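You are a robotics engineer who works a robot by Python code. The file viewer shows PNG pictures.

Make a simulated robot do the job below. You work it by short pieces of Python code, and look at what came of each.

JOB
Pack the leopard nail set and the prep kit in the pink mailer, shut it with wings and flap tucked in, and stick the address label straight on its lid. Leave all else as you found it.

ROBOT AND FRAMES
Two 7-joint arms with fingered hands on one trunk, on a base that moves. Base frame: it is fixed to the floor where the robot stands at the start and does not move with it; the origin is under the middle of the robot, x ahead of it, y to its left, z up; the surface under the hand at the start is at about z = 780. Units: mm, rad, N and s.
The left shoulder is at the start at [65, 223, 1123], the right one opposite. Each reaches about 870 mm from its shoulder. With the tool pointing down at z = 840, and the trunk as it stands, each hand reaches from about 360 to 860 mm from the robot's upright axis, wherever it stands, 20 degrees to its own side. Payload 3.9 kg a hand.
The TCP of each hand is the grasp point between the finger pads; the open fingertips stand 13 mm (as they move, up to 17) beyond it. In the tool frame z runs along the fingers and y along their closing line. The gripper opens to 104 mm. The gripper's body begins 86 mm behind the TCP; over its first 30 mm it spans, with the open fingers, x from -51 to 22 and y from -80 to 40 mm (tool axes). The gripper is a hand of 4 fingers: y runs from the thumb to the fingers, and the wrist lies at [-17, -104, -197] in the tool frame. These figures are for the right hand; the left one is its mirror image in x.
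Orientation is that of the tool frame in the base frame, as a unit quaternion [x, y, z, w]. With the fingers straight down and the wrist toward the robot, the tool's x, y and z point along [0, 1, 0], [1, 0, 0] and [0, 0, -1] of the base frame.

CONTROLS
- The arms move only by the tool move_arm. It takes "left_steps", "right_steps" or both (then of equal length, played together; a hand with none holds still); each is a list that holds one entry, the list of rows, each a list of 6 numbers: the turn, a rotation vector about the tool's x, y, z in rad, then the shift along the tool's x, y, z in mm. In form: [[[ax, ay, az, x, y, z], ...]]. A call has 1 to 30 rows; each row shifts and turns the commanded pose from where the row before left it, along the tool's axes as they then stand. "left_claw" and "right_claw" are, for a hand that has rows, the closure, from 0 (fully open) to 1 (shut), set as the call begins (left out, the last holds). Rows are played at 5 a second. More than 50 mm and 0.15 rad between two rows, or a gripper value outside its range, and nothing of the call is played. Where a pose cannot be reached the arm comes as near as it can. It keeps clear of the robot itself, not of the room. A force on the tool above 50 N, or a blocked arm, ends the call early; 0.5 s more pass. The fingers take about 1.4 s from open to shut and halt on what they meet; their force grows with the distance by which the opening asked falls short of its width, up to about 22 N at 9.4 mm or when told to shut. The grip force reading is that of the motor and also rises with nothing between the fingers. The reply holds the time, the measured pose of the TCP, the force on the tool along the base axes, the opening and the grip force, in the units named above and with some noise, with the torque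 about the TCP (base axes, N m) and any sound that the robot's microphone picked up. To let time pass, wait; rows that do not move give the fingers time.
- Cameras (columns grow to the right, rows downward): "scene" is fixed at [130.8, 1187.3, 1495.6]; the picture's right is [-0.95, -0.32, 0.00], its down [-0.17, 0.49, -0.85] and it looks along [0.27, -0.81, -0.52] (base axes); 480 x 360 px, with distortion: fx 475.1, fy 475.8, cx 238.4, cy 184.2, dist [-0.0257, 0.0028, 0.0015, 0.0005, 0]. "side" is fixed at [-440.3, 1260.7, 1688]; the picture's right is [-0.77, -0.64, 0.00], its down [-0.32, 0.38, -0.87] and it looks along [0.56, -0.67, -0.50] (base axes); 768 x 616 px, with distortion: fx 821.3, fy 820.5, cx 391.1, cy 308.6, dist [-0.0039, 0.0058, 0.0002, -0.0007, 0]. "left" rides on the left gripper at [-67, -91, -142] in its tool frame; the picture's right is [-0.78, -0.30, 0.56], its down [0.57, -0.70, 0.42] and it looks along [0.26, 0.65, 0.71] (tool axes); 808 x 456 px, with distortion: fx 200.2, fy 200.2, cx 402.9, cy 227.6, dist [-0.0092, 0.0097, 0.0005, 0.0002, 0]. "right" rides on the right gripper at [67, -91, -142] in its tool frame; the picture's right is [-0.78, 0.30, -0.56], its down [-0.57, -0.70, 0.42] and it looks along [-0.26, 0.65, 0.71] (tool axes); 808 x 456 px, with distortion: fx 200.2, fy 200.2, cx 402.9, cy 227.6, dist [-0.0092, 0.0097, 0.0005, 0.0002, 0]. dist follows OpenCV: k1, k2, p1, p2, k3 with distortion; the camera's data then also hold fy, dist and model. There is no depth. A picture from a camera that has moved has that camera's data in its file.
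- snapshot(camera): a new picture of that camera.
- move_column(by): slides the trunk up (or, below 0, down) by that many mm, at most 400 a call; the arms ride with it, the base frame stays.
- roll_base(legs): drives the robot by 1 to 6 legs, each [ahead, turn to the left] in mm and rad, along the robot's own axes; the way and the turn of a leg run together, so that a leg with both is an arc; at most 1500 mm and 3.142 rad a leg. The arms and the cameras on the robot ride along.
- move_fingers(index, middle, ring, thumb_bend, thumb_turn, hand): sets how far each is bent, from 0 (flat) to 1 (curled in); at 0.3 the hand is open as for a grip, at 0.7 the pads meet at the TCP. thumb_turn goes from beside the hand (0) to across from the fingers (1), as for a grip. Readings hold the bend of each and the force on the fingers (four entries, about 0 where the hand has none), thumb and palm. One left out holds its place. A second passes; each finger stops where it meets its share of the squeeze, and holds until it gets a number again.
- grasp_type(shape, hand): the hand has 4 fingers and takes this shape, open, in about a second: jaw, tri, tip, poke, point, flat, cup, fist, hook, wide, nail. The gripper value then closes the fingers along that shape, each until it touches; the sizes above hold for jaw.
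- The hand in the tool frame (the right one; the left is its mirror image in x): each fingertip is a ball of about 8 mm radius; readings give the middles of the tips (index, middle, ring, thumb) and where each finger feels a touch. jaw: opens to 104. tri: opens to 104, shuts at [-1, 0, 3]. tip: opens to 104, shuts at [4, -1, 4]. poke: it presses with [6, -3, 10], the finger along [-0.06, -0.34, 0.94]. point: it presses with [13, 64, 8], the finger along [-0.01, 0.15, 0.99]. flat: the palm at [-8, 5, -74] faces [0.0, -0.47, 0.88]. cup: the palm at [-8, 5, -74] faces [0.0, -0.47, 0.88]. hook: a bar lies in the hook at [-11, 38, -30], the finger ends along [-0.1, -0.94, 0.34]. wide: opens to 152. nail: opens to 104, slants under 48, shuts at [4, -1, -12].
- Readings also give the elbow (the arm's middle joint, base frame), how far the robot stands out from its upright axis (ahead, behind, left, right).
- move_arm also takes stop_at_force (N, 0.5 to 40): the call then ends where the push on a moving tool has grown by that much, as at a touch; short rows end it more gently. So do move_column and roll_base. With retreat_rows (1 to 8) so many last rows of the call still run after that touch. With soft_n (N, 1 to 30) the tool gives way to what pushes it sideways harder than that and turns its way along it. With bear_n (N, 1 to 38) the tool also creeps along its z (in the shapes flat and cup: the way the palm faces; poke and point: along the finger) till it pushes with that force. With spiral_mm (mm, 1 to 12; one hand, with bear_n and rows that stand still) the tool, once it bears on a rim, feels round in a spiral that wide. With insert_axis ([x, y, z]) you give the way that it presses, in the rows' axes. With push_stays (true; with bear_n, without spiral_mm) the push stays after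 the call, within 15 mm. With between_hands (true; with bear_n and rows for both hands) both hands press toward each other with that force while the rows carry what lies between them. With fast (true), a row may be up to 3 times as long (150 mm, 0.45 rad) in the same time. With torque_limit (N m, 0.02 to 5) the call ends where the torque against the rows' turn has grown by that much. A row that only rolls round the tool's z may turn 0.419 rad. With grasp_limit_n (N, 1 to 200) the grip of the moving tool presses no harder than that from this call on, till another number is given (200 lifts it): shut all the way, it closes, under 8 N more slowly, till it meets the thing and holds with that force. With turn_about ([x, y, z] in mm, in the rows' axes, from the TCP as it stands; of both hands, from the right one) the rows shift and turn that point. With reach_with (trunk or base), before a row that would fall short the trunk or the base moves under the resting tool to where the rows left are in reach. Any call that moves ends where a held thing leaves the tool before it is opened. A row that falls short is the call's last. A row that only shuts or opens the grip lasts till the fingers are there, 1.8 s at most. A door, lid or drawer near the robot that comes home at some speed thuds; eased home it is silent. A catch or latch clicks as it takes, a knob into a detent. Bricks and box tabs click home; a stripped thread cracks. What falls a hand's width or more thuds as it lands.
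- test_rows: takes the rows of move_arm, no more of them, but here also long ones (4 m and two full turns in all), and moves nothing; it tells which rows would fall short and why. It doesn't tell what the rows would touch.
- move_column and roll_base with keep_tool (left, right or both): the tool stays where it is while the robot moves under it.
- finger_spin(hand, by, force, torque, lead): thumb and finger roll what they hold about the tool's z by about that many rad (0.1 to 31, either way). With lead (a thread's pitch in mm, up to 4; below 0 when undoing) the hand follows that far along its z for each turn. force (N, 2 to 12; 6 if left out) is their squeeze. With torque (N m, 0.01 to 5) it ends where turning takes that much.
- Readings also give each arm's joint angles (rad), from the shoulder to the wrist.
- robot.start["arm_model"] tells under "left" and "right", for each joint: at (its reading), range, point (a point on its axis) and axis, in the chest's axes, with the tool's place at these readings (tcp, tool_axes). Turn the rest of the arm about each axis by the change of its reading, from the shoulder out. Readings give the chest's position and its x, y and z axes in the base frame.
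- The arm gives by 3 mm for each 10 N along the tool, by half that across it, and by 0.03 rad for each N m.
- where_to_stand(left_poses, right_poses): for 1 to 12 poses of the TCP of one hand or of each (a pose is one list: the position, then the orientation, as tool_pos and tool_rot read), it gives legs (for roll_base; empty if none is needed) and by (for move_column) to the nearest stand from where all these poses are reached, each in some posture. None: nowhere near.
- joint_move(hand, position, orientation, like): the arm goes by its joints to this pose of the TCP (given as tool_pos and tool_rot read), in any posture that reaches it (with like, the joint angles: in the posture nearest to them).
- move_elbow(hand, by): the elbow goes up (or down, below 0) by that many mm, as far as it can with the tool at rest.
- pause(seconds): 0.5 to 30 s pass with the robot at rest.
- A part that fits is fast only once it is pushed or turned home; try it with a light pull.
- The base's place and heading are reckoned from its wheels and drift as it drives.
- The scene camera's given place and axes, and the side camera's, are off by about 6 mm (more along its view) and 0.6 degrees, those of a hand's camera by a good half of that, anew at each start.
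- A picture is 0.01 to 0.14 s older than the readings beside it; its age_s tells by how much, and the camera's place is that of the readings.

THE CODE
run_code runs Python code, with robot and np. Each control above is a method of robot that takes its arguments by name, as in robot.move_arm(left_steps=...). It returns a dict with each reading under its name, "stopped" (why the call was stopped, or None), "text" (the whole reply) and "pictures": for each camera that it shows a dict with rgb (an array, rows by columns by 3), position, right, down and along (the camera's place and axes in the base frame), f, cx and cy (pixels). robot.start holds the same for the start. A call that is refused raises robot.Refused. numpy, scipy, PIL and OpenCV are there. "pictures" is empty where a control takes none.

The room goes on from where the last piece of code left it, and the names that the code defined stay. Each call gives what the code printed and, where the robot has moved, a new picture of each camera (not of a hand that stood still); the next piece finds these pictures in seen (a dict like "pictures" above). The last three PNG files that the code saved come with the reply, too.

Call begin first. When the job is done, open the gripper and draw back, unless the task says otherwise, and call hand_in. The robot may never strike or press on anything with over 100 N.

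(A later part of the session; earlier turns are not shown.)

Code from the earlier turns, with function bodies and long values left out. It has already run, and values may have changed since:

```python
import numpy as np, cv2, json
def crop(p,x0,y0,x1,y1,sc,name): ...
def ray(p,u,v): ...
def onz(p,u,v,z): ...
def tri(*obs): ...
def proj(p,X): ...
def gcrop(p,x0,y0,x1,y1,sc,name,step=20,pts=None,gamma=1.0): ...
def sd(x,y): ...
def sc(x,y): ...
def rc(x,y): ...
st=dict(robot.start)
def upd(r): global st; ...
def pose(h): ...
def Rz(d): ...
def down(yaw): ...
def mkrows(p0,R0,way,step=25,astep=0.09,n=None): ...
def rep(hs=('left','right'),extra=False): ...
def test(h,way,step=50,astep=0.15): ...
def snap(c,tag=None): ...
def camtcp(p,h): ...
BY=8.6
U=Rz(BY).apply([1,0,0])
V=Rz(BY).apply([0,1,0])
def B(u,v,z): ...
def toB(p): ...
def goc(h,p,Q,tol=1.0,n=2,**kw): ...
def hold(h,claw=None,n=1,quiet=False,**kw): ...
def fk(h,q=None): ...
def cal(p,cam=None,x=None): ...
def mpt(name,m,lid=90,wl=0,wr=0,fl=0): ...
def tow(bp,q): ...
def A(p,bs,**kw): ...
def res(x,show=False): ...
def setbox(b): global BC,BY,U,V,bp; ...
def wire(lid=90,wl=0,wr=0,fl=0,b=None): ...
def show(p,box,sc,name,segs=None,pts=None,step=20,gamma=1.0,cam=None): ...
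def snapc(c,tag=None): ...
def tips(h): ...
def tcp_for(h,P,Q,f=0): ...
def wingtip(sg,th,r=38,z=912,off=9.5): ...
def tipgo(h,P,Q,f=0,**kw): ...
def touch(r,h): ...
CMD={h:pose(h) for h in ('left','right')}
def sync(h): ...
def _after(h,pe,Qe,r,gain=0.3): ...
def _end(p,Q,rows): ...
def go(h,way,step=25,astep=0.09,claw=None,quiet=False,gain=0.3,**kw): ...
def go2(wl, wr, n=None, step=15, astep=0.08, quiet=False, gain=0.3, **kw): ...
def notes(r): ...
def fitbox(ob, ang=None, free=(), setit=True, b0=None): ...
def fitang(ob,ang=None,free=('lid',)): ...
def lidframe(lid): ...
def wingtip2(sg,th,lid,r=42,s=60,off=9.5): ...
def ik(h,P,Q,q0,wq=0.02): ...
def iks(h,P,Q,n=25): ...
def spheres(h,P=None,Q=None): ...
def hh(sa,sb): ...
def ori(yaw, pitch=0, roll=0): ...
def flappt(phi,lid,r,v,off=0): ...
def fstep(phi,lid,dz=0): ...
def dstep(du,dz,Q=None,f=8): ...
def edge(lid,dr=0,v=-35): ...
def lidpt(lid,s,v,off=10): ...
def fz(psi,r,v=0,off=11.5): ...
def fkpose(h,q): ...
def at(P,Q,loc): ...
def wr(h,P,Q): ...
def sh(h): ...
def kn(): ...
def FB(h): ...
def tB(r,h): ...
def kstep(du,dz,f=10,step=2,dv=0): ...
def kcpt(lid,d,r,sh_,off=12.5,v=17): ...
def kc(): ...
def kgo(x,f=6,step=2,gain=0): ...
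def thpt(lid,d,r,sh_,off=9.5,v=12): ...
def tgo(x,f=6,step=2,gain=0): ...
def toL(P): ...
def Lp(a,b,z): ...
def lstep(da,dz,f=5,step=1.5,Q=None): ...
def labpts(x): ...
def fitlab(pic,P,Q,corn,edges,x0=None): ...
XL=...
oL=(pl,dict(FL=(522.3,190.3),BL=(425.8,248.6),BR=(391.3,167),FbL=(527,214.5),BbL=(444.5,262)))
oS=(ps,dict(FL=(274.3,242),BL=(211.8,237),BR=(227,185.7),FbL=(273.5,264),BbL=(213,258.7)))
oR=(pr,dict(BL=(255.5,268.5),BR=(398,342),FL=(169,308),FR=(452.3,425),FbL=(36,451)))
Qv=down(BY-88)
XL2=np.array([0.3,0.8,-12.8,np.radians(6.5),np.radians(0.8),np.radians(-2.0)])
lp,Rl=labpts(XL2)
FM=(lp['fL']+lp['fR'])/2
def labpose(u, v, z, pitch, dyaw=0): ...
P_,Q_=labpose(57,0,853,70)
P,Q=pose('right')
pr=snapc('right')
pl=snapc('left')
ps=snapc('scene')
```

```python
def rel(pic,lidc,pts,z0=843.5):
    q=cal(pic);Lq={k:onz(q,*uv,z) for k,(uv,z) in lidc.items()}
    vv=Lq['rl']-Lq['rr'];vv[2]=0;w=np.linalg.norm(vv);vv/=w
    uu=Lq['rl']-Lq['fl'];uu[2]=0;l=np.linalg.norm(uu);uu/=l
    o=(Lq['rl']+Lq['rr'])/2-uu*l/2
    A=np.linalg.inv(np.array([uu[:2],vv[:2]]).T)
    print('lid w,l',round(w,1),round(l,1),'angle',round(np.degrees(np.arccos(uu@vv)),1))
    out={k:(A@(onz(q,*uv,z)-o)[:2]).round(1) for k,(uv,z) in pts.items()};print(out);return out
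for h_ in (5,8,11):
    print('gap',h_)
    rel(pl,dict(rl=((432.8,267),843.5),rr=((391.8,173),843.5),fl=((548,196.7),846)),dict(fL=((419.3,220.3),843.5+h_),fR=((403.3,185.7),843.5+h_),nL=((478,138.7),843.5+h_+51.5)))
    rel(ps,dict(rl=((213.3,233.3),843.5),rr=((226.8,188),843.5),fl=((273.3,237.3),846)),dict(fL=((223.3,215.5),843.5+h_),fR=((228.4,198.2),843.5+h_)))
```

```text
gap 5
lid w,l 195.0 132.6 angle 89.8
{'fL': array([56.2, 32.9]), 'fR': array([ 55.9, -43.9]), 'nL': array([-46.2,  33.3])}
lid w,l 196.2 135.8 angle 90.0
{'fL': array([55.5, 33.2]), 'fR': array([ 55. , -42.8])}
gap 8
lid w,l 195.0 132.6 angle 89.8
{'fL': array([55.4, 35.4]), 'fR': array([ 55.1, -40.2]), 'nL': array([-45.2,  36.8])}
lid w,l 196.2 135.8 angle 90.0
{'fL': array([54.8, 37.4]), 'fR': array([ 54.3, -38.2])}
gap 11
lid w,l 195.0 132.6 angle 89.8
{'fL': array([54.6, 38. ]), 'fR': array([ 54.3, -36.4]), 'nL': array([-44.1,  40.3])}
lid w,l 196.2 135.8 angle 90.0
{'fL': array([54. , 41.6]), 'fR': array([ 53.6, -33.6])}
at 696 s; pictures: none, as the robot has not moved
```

```python
def bstep(du,dv,dz,f=3,step=1.5):
    p,Q0=CMD['right']
    r=go('right',[(p+du*U+dv*V+[0,0,dz],Q0)],step=step,quiet=True,gain=0,stop_at_force=f)
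    for l in r['text'].split('\n'):
        if 'sound' in l or 'heard' in l or 'left the tool' in l: print('  >>',l)
    r2=hold('right',n=3,quiet=True)
    mf=np.array(st['right_mean force']);mf=np.array([mf@U,mf@V,mf[2]]).round(1)
    print(toB(pose('right')[0]).round(1),'F',mf,'ff',st['right_finger forces'][:5],touch(r2,'right'))
    return r
print(toB(pose('right')[0]).round(1))
for d in [(2,1.5,-3),(0,0,-5),(-3.3,0,-7.5),(-2.7,0,-7)]:
    r=bstep(*d)
    if r['stopped']: break
pr=snapc('right');pl=snapc('left');ps=snapc('scene')
show(pr,(230,190,470,400),4,'a.png',gamma=0.7)
show(pl,(380,110,570,290),6,'b.png',step=10)
show(ps,(201,169,301,269),10,'c.png',step=10)
```

```text
[-35.7  -1.4 898.7]
[-3.370e+01  5.000e-01  8.964e+02] F [ 0.3  0.2 -0. ] ff [5.3, 3.0, 0.0, 0.0, 8.3] ['right_touch: [[6.5, -0.4, 3.0], [-10.5, -0.4, 2.2], -, [0.7, -0.1, 2.6]]']
[-34.1   1.4 891.9] F [-0.2  0.3  0.1] ff [5.3, 3.0, 0.0, 0.0, 8.4] ['right_touch: [[7.5, 0.6, 2.9], [-11.6, 0.4, 1.7], -, [-0.4, -1.1, 2.1]]']
[-37.    1.6 884.5] F [-0.1  0.1  0.3] ff [5.5, 3.1, 0.0, 0.0, 8.3] ['right_touch: [[7.2, -0.5, 3.4], [-10.5, 0.7, 2.7], -, [0.3, -0.9, 1.2]]']
[-39.6   3.2 876.9] F [-0.4  0.1  0.3] ff [5.6, 3.1, 0.0, 0.0, 8.3] ['right_touch: [[7.1, 0.2, 4.5], [-11.3, -0.1, 3.2], -, [-0.4, -0.4, -0.1]]']
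at 704 s; pictures: scene, right, side, a.png, b.png, c.png
```

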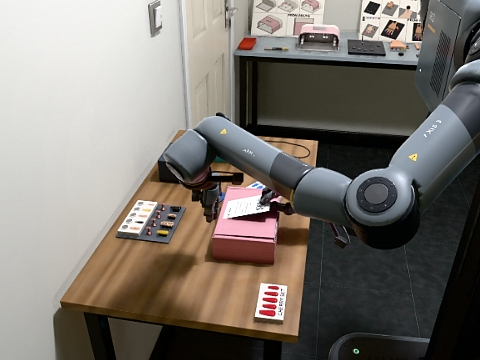

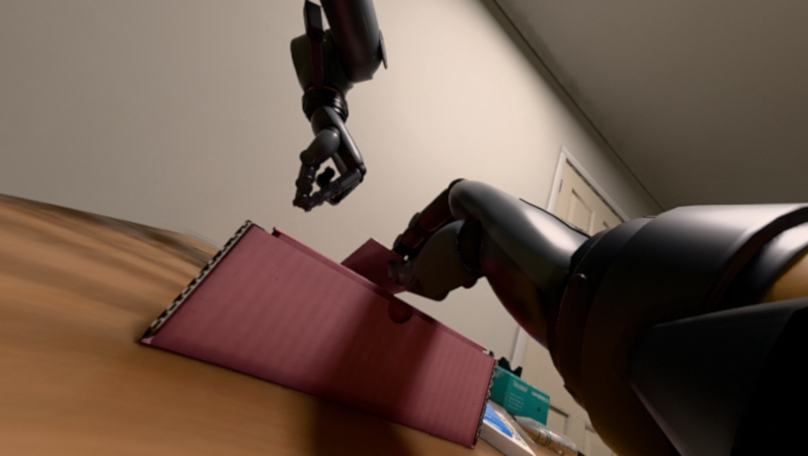

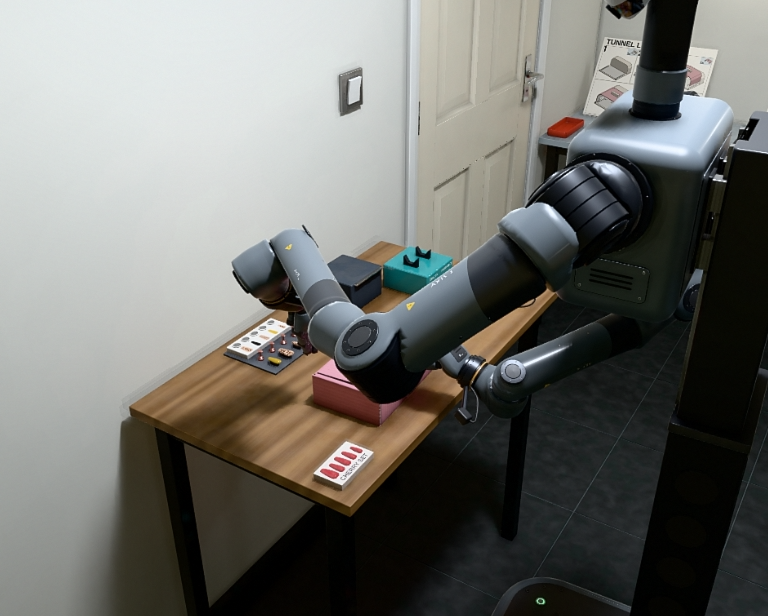

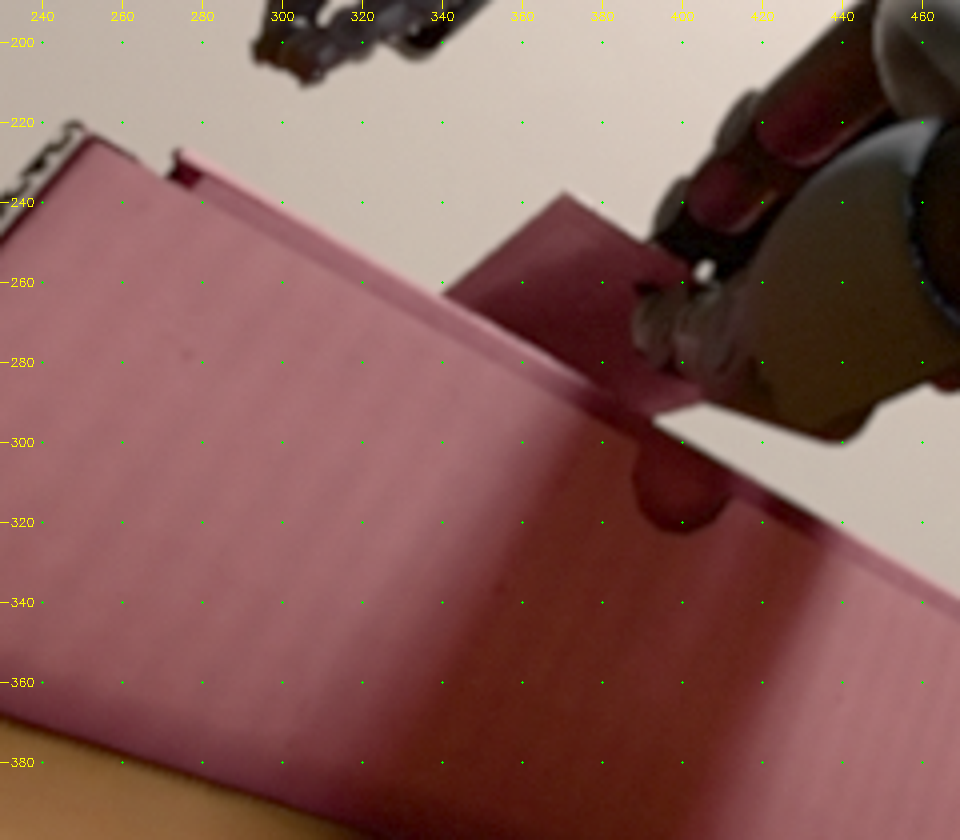

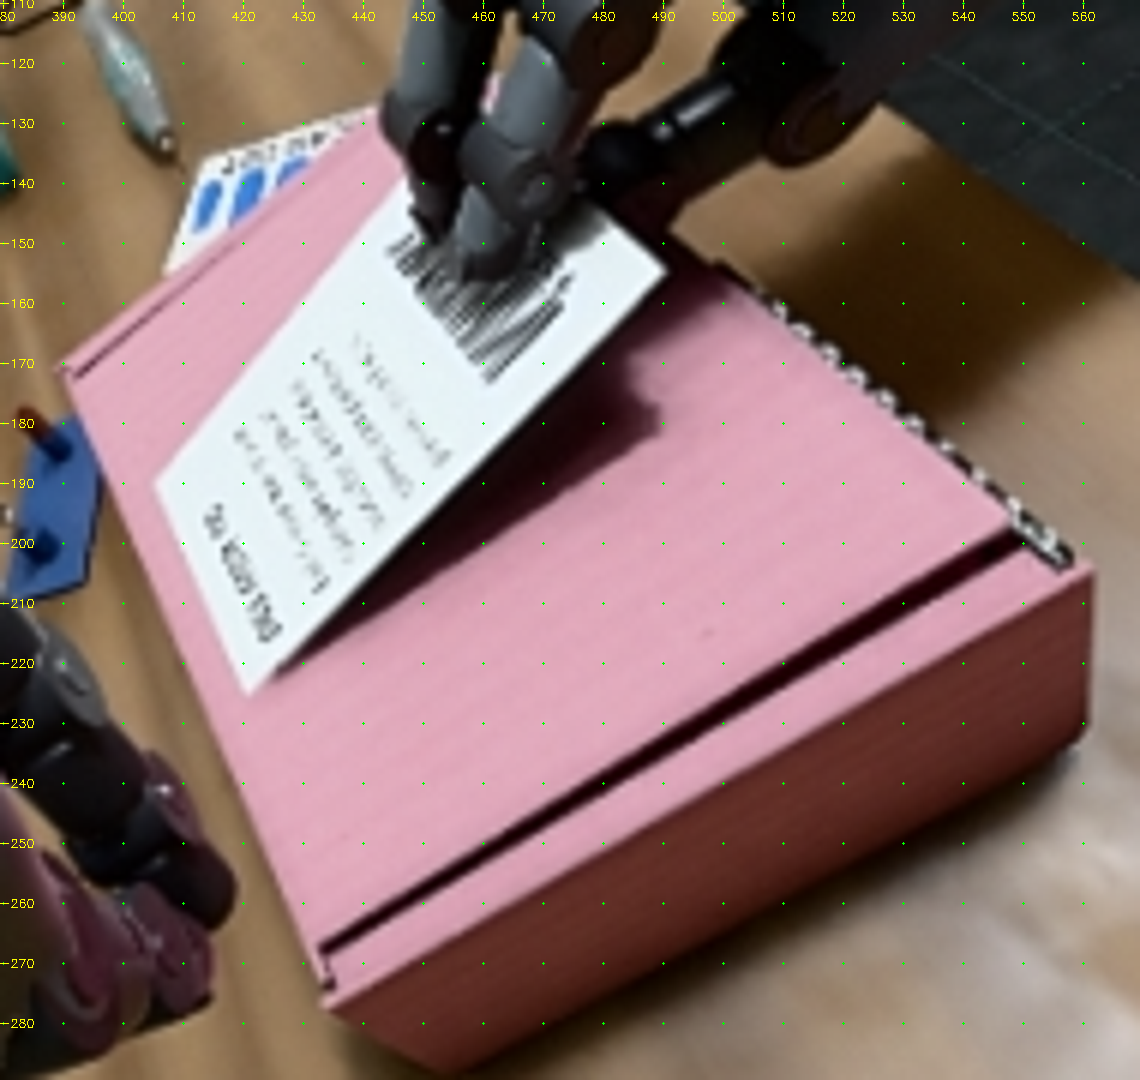

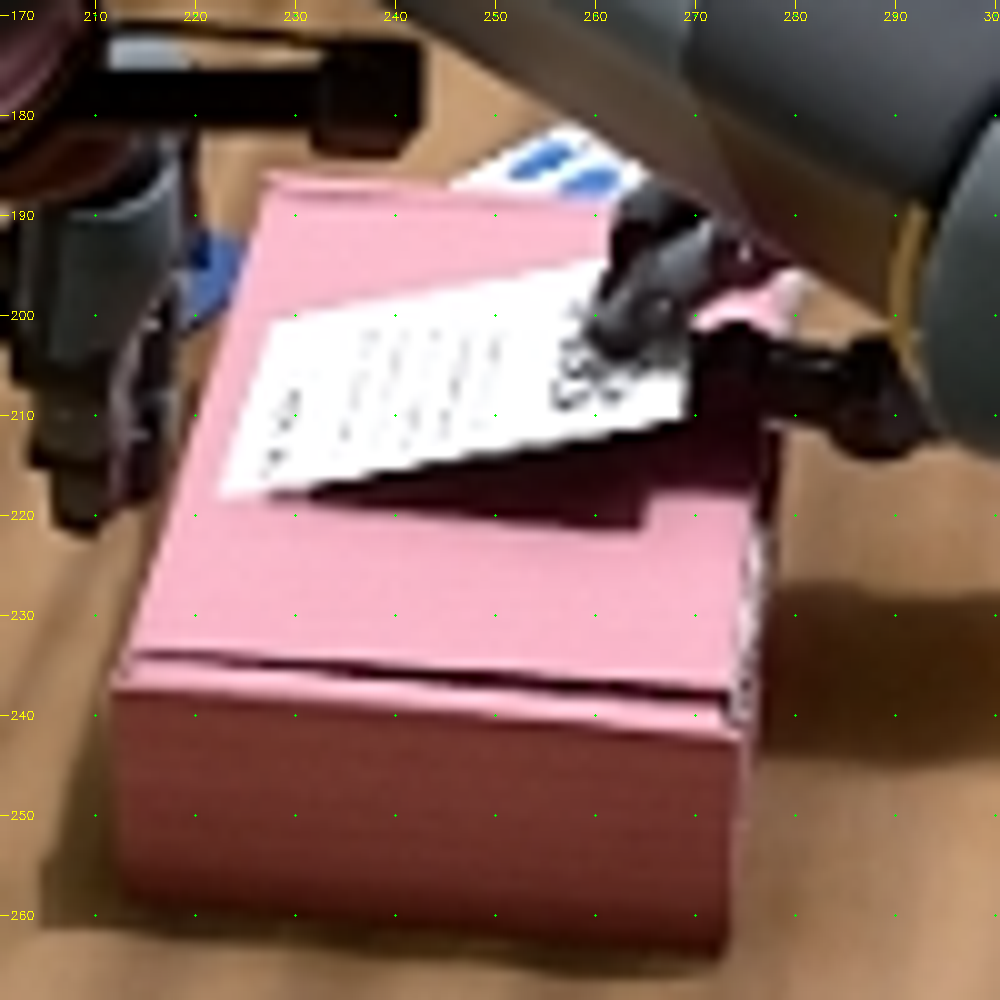

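```python
rel(pl,dict(rl=((432.8,267),843.5),rr=((391.8,173),843.5),fl=((548,196.7),846)),dict(fL=((420.7,225.5),844.5),fR=((405,189.8),844.5),nL=((490.8,154.7),844.5+36)))
rel(ps,dict(rl=((213.3,233.3),843.5),rr=((226.8,188),843.5),fl=((273.3,237.3),846)),dict(fL=((222.2,218.2),844.5),fR=((227.6,200.8),844.5),nL=((269,210.3),844.5+36)))
P,Q=pose('right');print([toB(t).round(1) for t in tips('right')])
TL=np.array([-2.3,-2.1,3.0])
wL=[(at(B(44,0,890),Qv,TL),Qv),(at(B(44,0,864),Qv,TL),Qv)]
test('left',wL)
print(hh(spheres('left',*wL[1]),spheres('right')))
```

```text
lid w,l 195.0 132.6 angle 89.8
{'fL': array([58.5, 38.2]), 'fR': array([ 57.3, -38.4]), 'nL': array([-49.4,  42.4])}
lid w,l 196.2 135.8 angle 90.0
{'fL': array([57.3, 38.8]), 'fR': array([ 56.2, -36.8]), 'nL': array([-52.8,  43.9])}
[array([-33.5,  10.4, 880.6]), array([-35. ,  -8.1, 880.2]), array([-102.6,  -25.6,  894. ]), array([-40.3,   3.4, 871. ])]
every row is in reach
left fingertips at the last pose, as now bent (base frame): [[455.0, 282.0, 864.0], [472.0, 289.0, 925.0], [490.0, 297.0, 932.0], [462.0, 293.0, 866.0]]
(58, (10, 11))
at 704 s; pictures: scene, side
```

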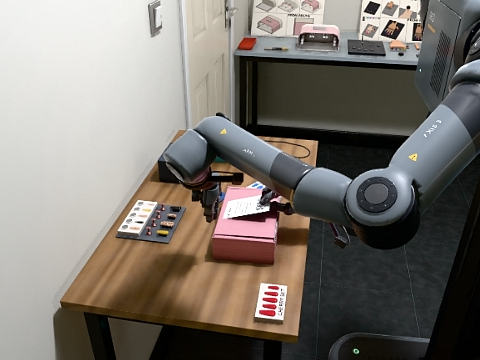

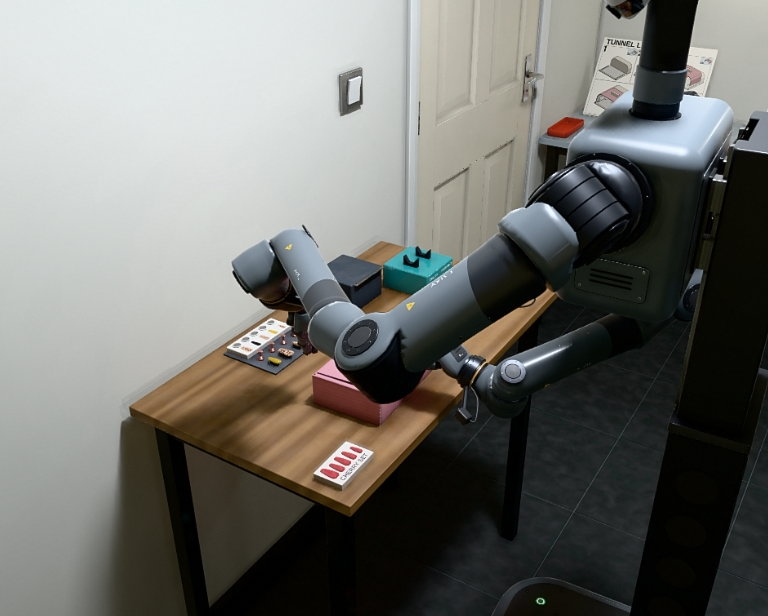

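```python
r=bstep(-0.7,-2.5,-2)
wL=[(at(B(47,0,895),Qv,TL),Qv),(at(B(47,0,866),Qv,TL),Qv)]
r=go('left',wL[:1],step=10,quiet=True,gain=0.6)
r=go('left',wL[1:],step=4,stop_at_force=2,gain=0.3)
print([toB(t).round(1) for t in tips('left')])
pl=snapc('left');ps=snapc('scene');pr=snapc('right')
show(pl,(380,110,680,400),3.5 if False else 3,'b.png',step=20)
show(ps,(201,169,301,269),10,'c.png',step=10)
```

```text
[-3.950e+01 -1.000e-01  8.754e+02] F [-0.1 -0.3  0.2] ff [5.6, 3.2, 0.0, 0.0, 8.6] ['right_touch: [[6.6, 0.4, 4.3], [-10.8, -0.3, 4.4], -, [0.0, -1.1, 0.8]]']
   > right_touch: [[7.4, -0.2, 3.5], [-11.7, 0.6, 4.1], -, [-0.5, -1.7, 0.7]]
left pos [465.3 289.2 868.6] z [-0. -0. -1.] y [ 0.22 -0.97  0.  ] F [-0.5, 0.2, -0.1] w 0.1 g 8.3 ff [0.0, 0.0, 0.0, 0.1, 0.0, 0.1]
[array([ 42.4,  -3.5, 864.8]), array([ 60.9,   1.4, 925.6]), array([ 79.7,   4.8, 932.2]), array([ 51.8,   5.3, 866.8])]
at 711 s; pictures: scene, right, left, side, b.png, c.png
```

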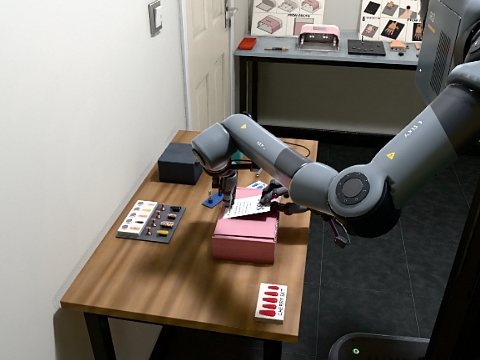

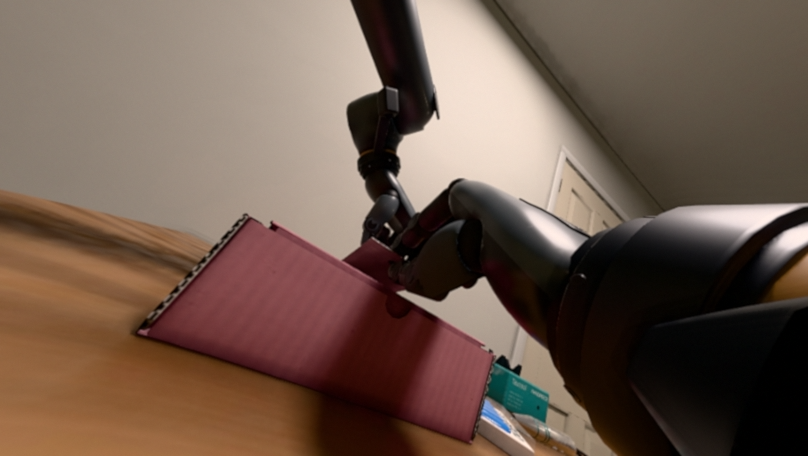

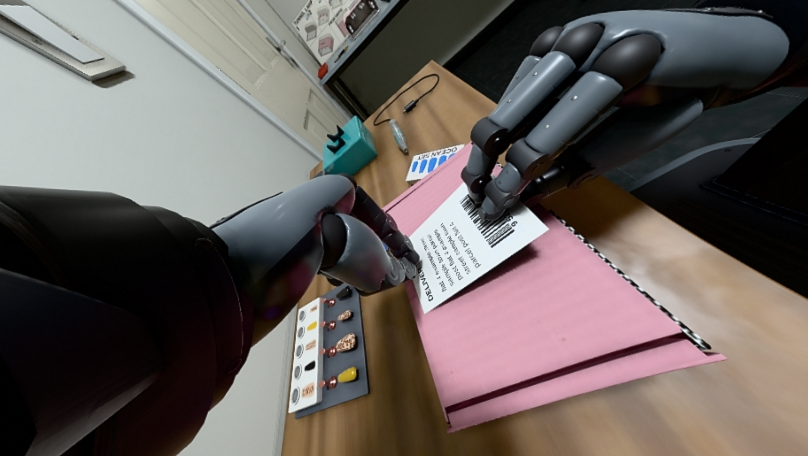

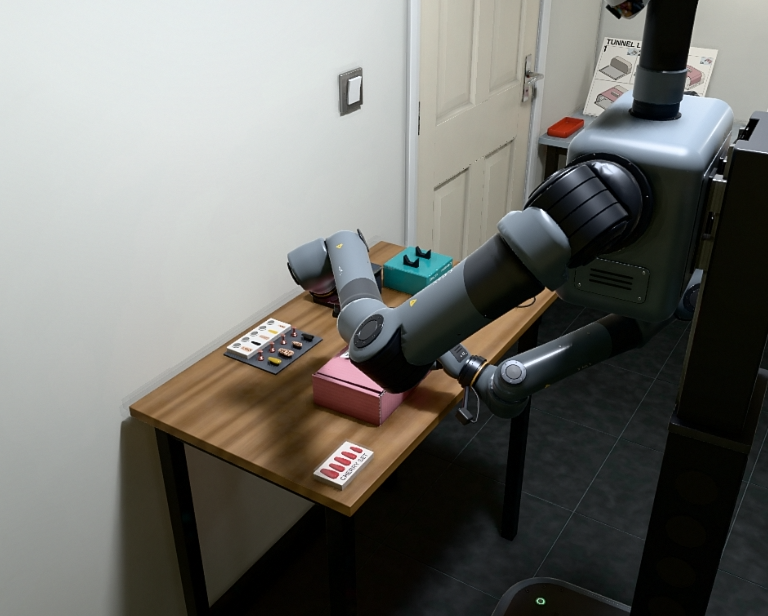

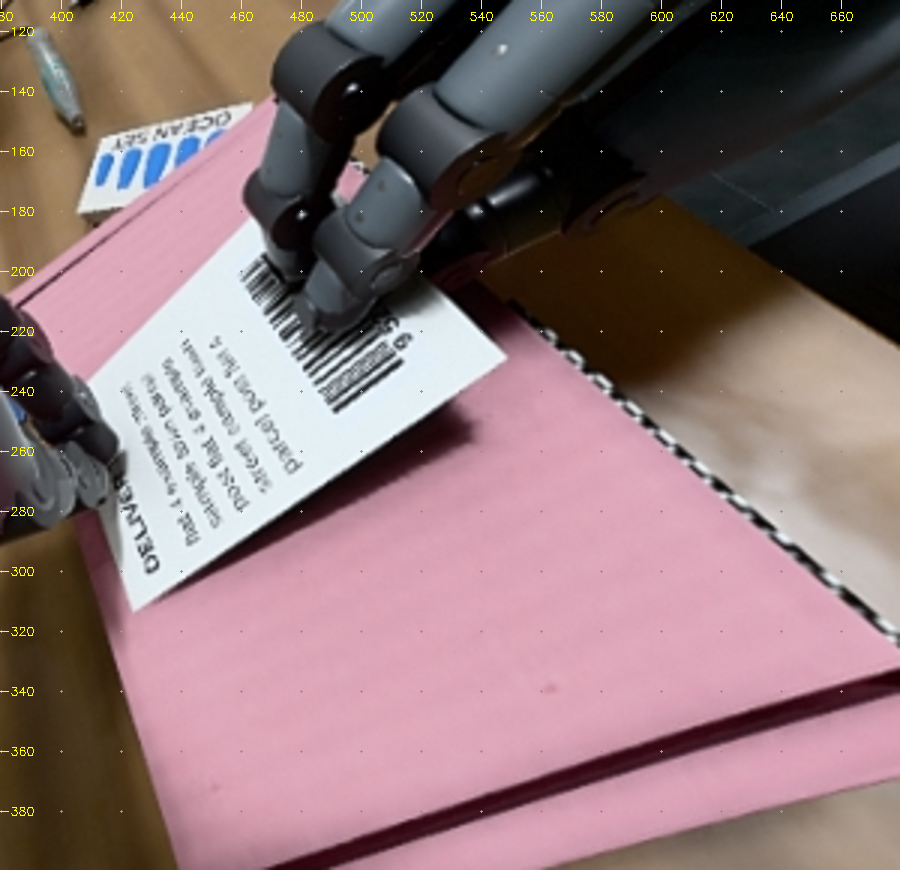

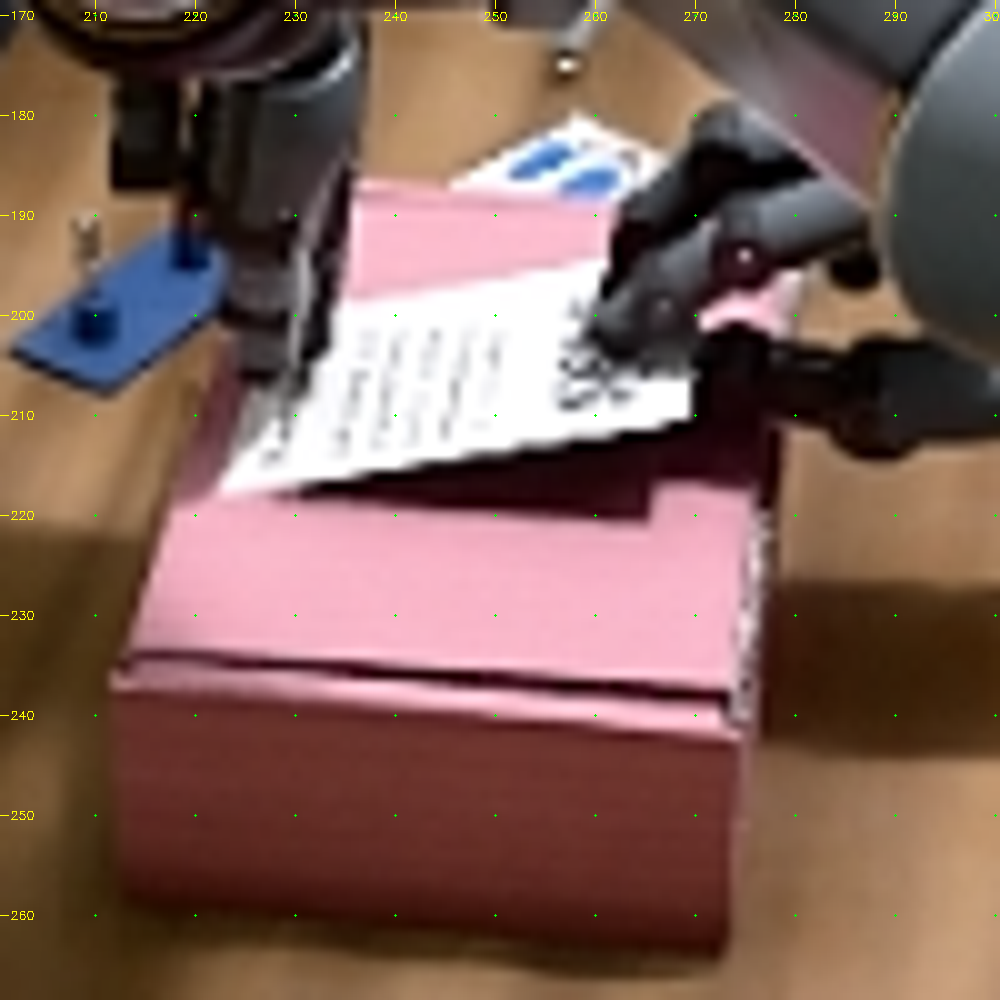

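```python
r=go('left',[(at(B(47,0,859.5),Qv,TL),Qv)],step=1.5,stop_at_force=2,gain=0)
r=hold('left',n=15,bear_n=2,push_stays=True)
print([toB(t).round(1) for t in tips('left')],tB(r,'left'),st['left_mean force'])
pl=snapc('left');ps=snapc('scene')
show(pl,(380,110,730,440),3,'b.png',step=20)
show(ps,(201,169,301,269),10,'c.png',step=10)
```

```text
> right_touch: [[7.6, 0.5, 3.2], [-10.7, -0.1, 4.5], -, [0.1, -1.2, 0.9]]
   > stopped in row 5 (left hand): the force on the tool changed by as much as was asked; the commanded pose now lies on the row's line, as far along as the tool got
left pos [464.9 288.  865.2] z [-0. -0. -1.] y [ 0.22 -0.97  0.  ] F [-0.5, 0.3, 0.4] w 0.1 g 7.4 ff [0.0, 0.1, 0.1, 0.0, 0.1, 0.0]
STOPPED stopped in row 5 (left hand): the force on the tool changed by as much as was asked; the commanded pose now lies on the row's line, as far along as the tool got
   > left_still pressing with: 2
   > right_touch: [[6.8, 0.1, 4.5], [-11.4, -0.3, 3.7], -, [0.1, -0.5, 2.1]]
left pos [465.  288.2 865.1] z [-0. -0. -1.] y [ 0.22 -0.97  0.  ] F [0.0, -0.2, 1.6] w 0.1 g 8.2 ff [0.0, 0.0, 0.0, 0.0, 0.0, 0.0]
   tips [[-7.1, 2.1, 3.8], [11.4, -2.1, -57.0], [30.3, -4.8, -63.7], [2.3, -6.1, 2.2]] bend [0.71, 1.0, 1.0, 0.71, 1.0] q [0.668, 0.504, -0.874, 1.539, 1.253, -1.089, -0.747] elbow [147.5, 556.7, 1098.2]
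[array([ 42. ,  -4.5, 861.3]), array([6.040e+01, 5.000e-01, 9.221e+02]), array([ 79.2,   3.9, 928.7]), array([ 51.1,   4.1, 862.9])] [] [0.42, -0.15, 1.94]
at 716 s; pictures: scene, left, side, b.png, c.png
```

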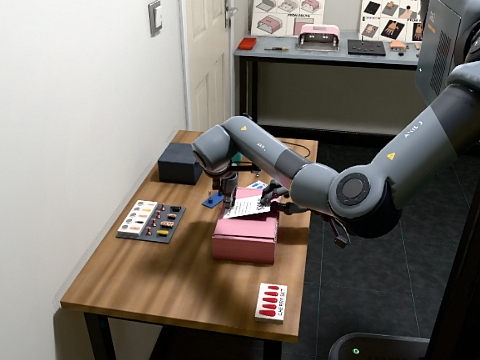

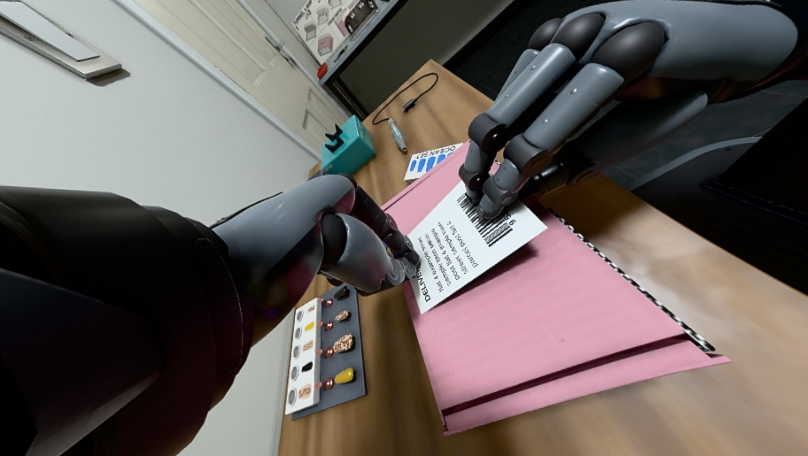

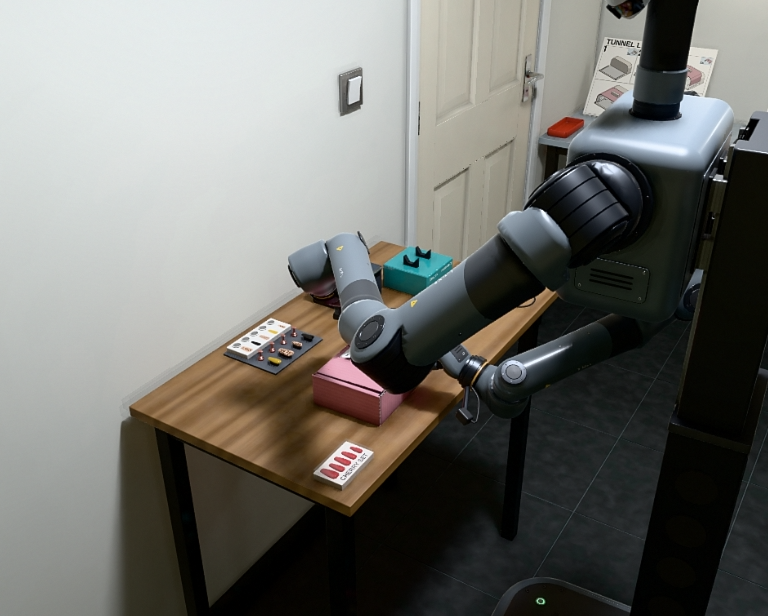

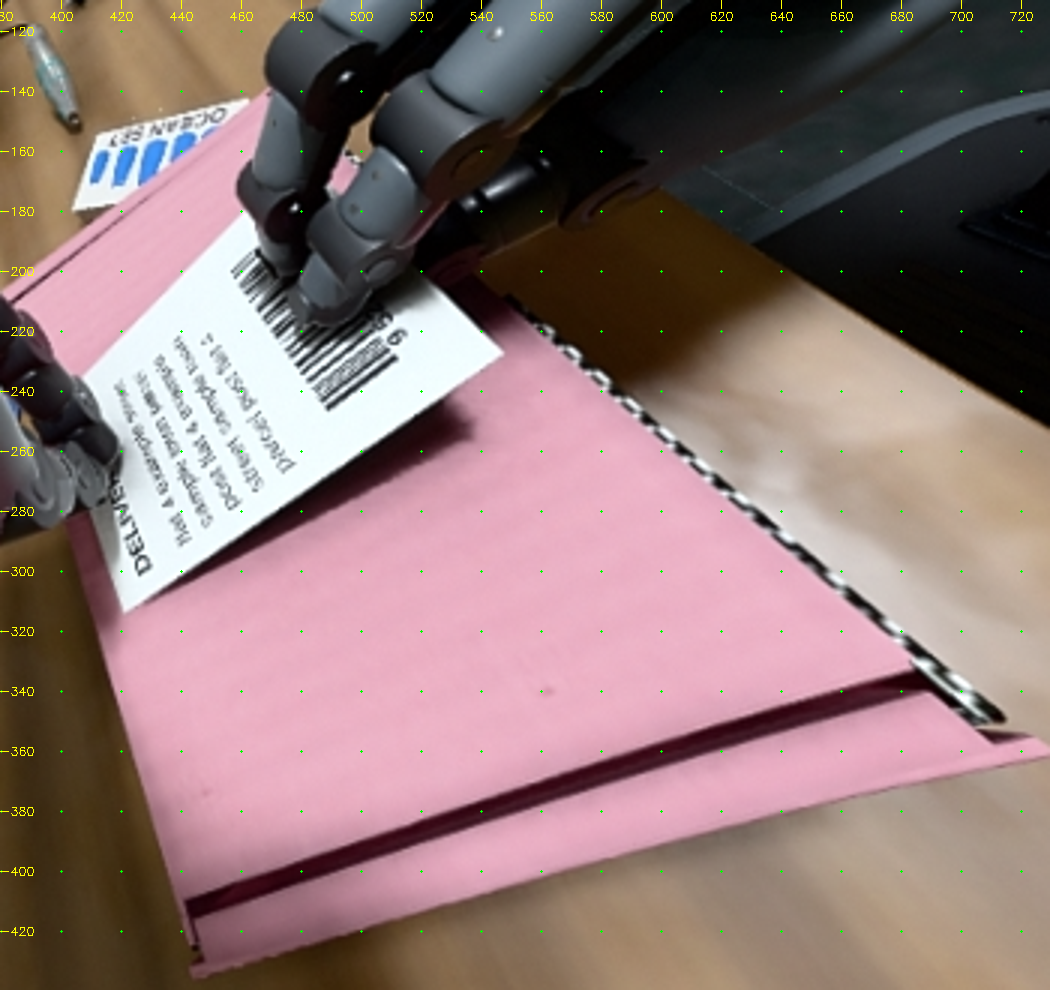

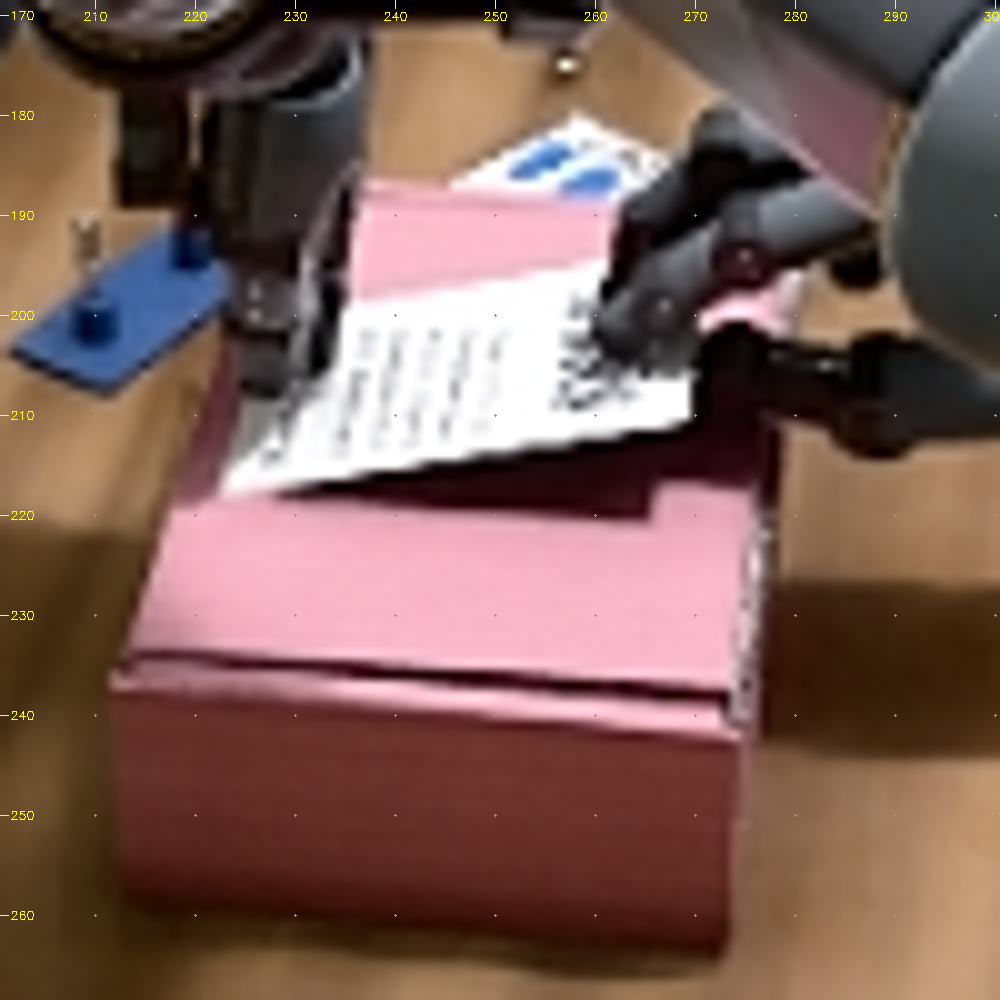

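```python
r=hold('right',claw=0.93,n=6)
print(r['stopped'],FB('left'),[l for l in r['text'].split('\n') if 'pressing' in l])
pl=snapc('left');show(pl,(380,110,730,440),3,'a.png',step=20)
ps=snapc('scene');show(ps,(201,169,301,269),10,'c.png',step=10)
```

```text
> left_still pressing with: 2
   > right_touch: [-, -, -, [1.6, -2.5, 1.3]]
right pos [377.7 273.3 875.2] z [ 0.93  0.16 -0.34] y [0.34 0.03 0.94] F [-0.7, 0.2, 0.5] w 8.8 g 0.0 ff [0.1, 0.0, 0.0, 0.0, 0.3, 0.1]
   tips [[7.8, 9.4, 3.5], [-10.9, 10.2, 3.5], [-30.6, -4.3, -64.4], [0.0, -11.4, 1.7]] bend [0.7, 0.69, 1.0, 0.66, 1.0] q [-0.295, 0.096, -0.909, 1.581, 0.895, 1.049, -1.058] elbow [-14.8, -34.2, 1007.3]
None [-0.4  0.1  1.6] ['left_still pressing with: 2']
at 718 s; pictures: scene, right, side, a.png, c.png
```

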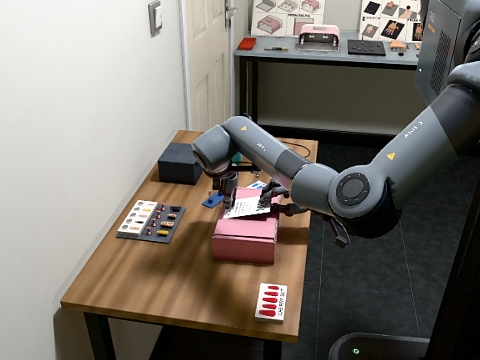

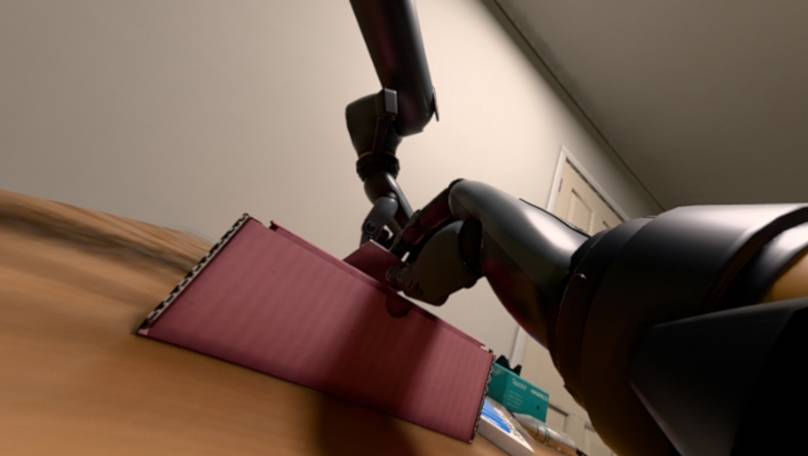

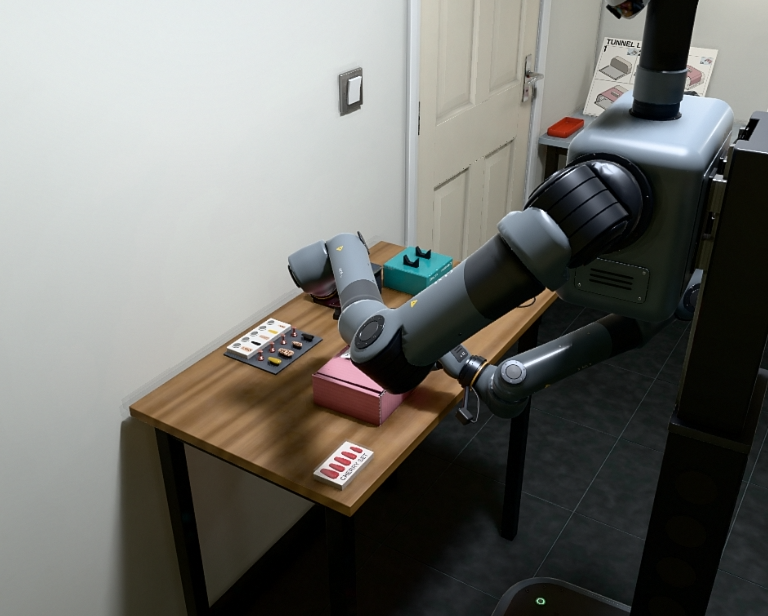

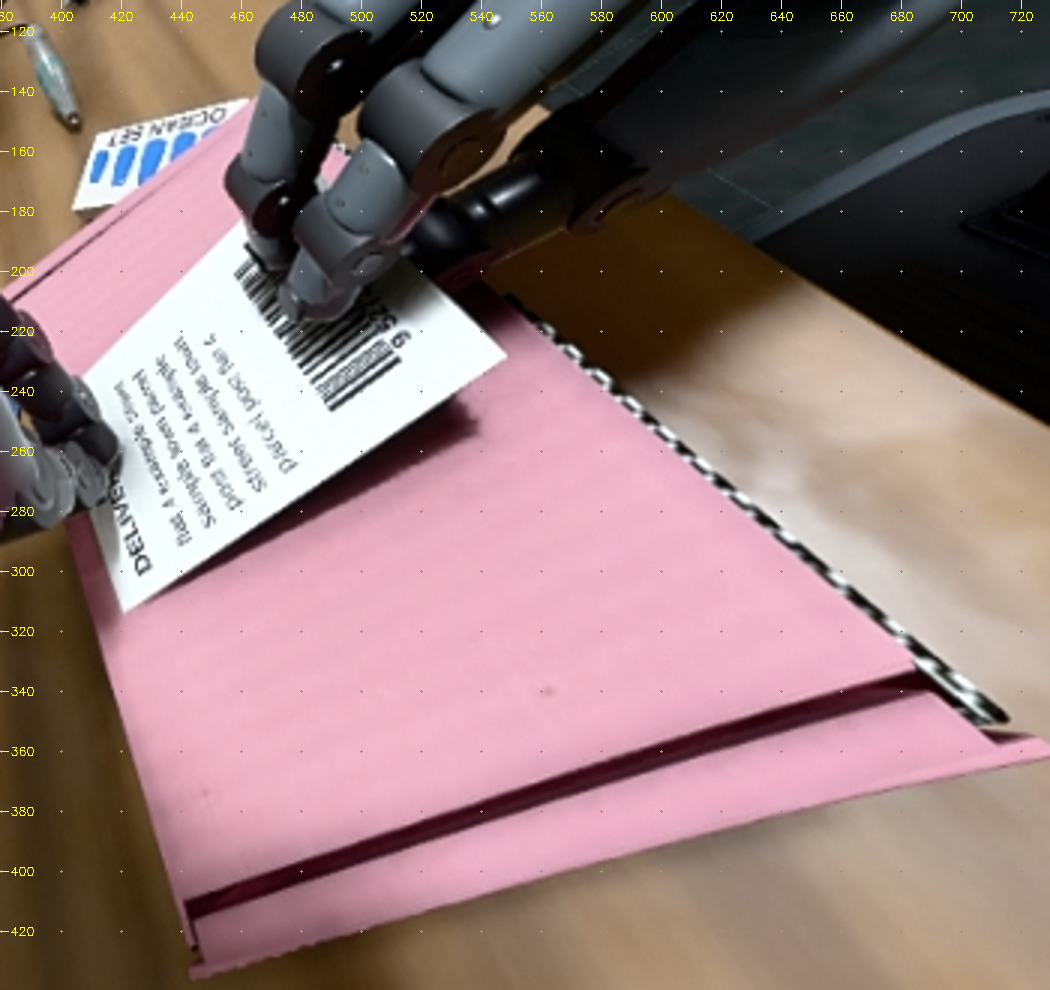

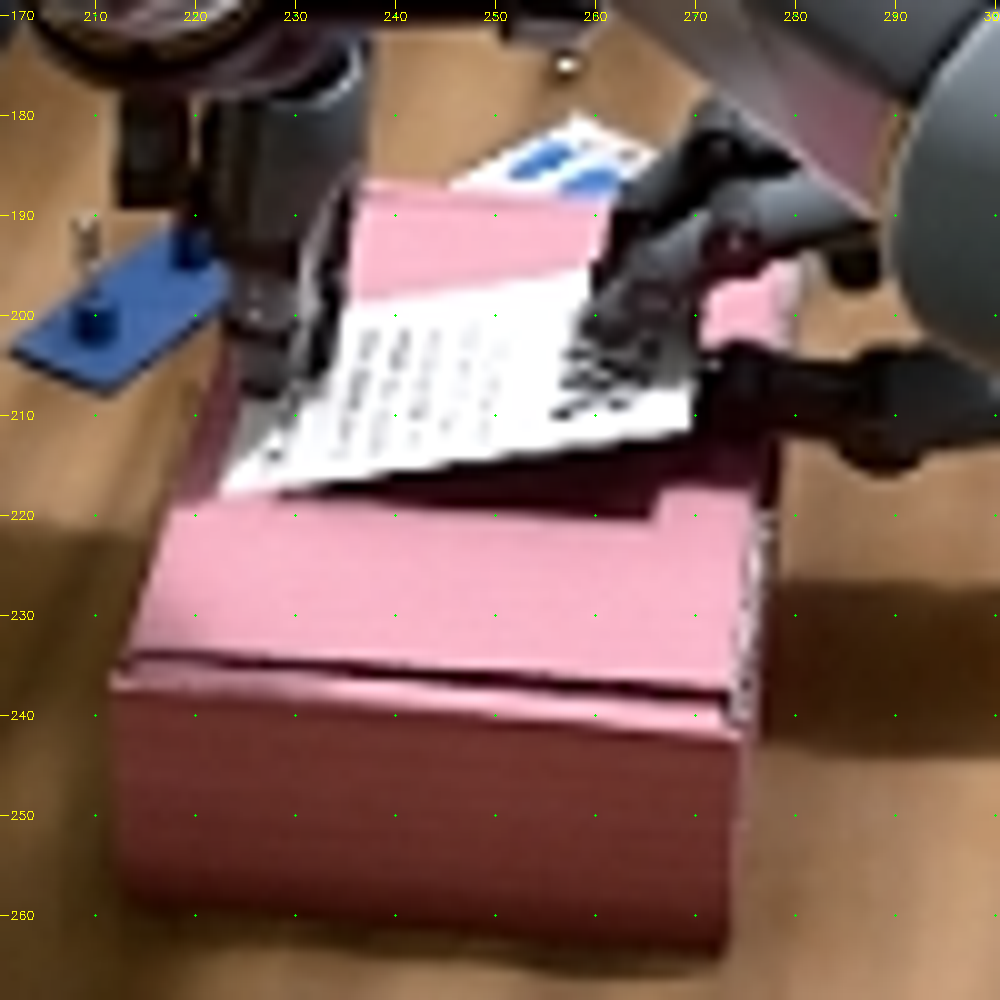

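```python
p,Q0=CMD['right']
test('right',[(p-45*U,Q0)])
r=go('right',[(p-10*U,Q0)],step=1.5,quiet=True,gain=0)
print(touch(r,'right'),FB('left'),FB('right'))
r=go('right',[(p-32*U,Q0)],step=2,gain=0)
upd(robot.pause(seconds=1))
print(FB('left'),[toB(t).round(1) for t in tips('left')])
pl=snapc('left');show(pl,(380,110,730,440),3,'a.png',step=20)
ps=snapc('scene');show(ps,(201,169,301,269),10,'c.png',step=10)
```

```text
every row is in reach
right fingertips at the last pose, as now bent (base frame): [[339.0, 273.0, 882.0], [341.0, 254.0, 883.0], [278.0, 224.0, 892.0], [332.0, 264.0, 864.0]]
['right_touch: [-, -, -, [0.2, -3.3, 0.4]]'] [ 0.6 -0.   1. ] [-0.4 -1.7 -0.4]
   > left_still pressing with: 2
right pos [344.7 267.2 874.7] z [ 0.93  0.16 -0.34] y [0.34 0.03 0.94] F [-0.2, 0.5, 0.8] w 8.0 g 0.1 ff [0.1, 0.0, 0.0, 0.1, 0.0, 0.0]
[-0.4 -0.2  1.1] [array([ 41.2,  -3.7, 855.8]), array([ 59.7,   1.3, 916.6]), array([ 78.5,   4.7, 923.2]), array([ 50.3,   4.8, 857.4])]
at 723 s; pictures: scene, right, left, side, a.png, c.png
```

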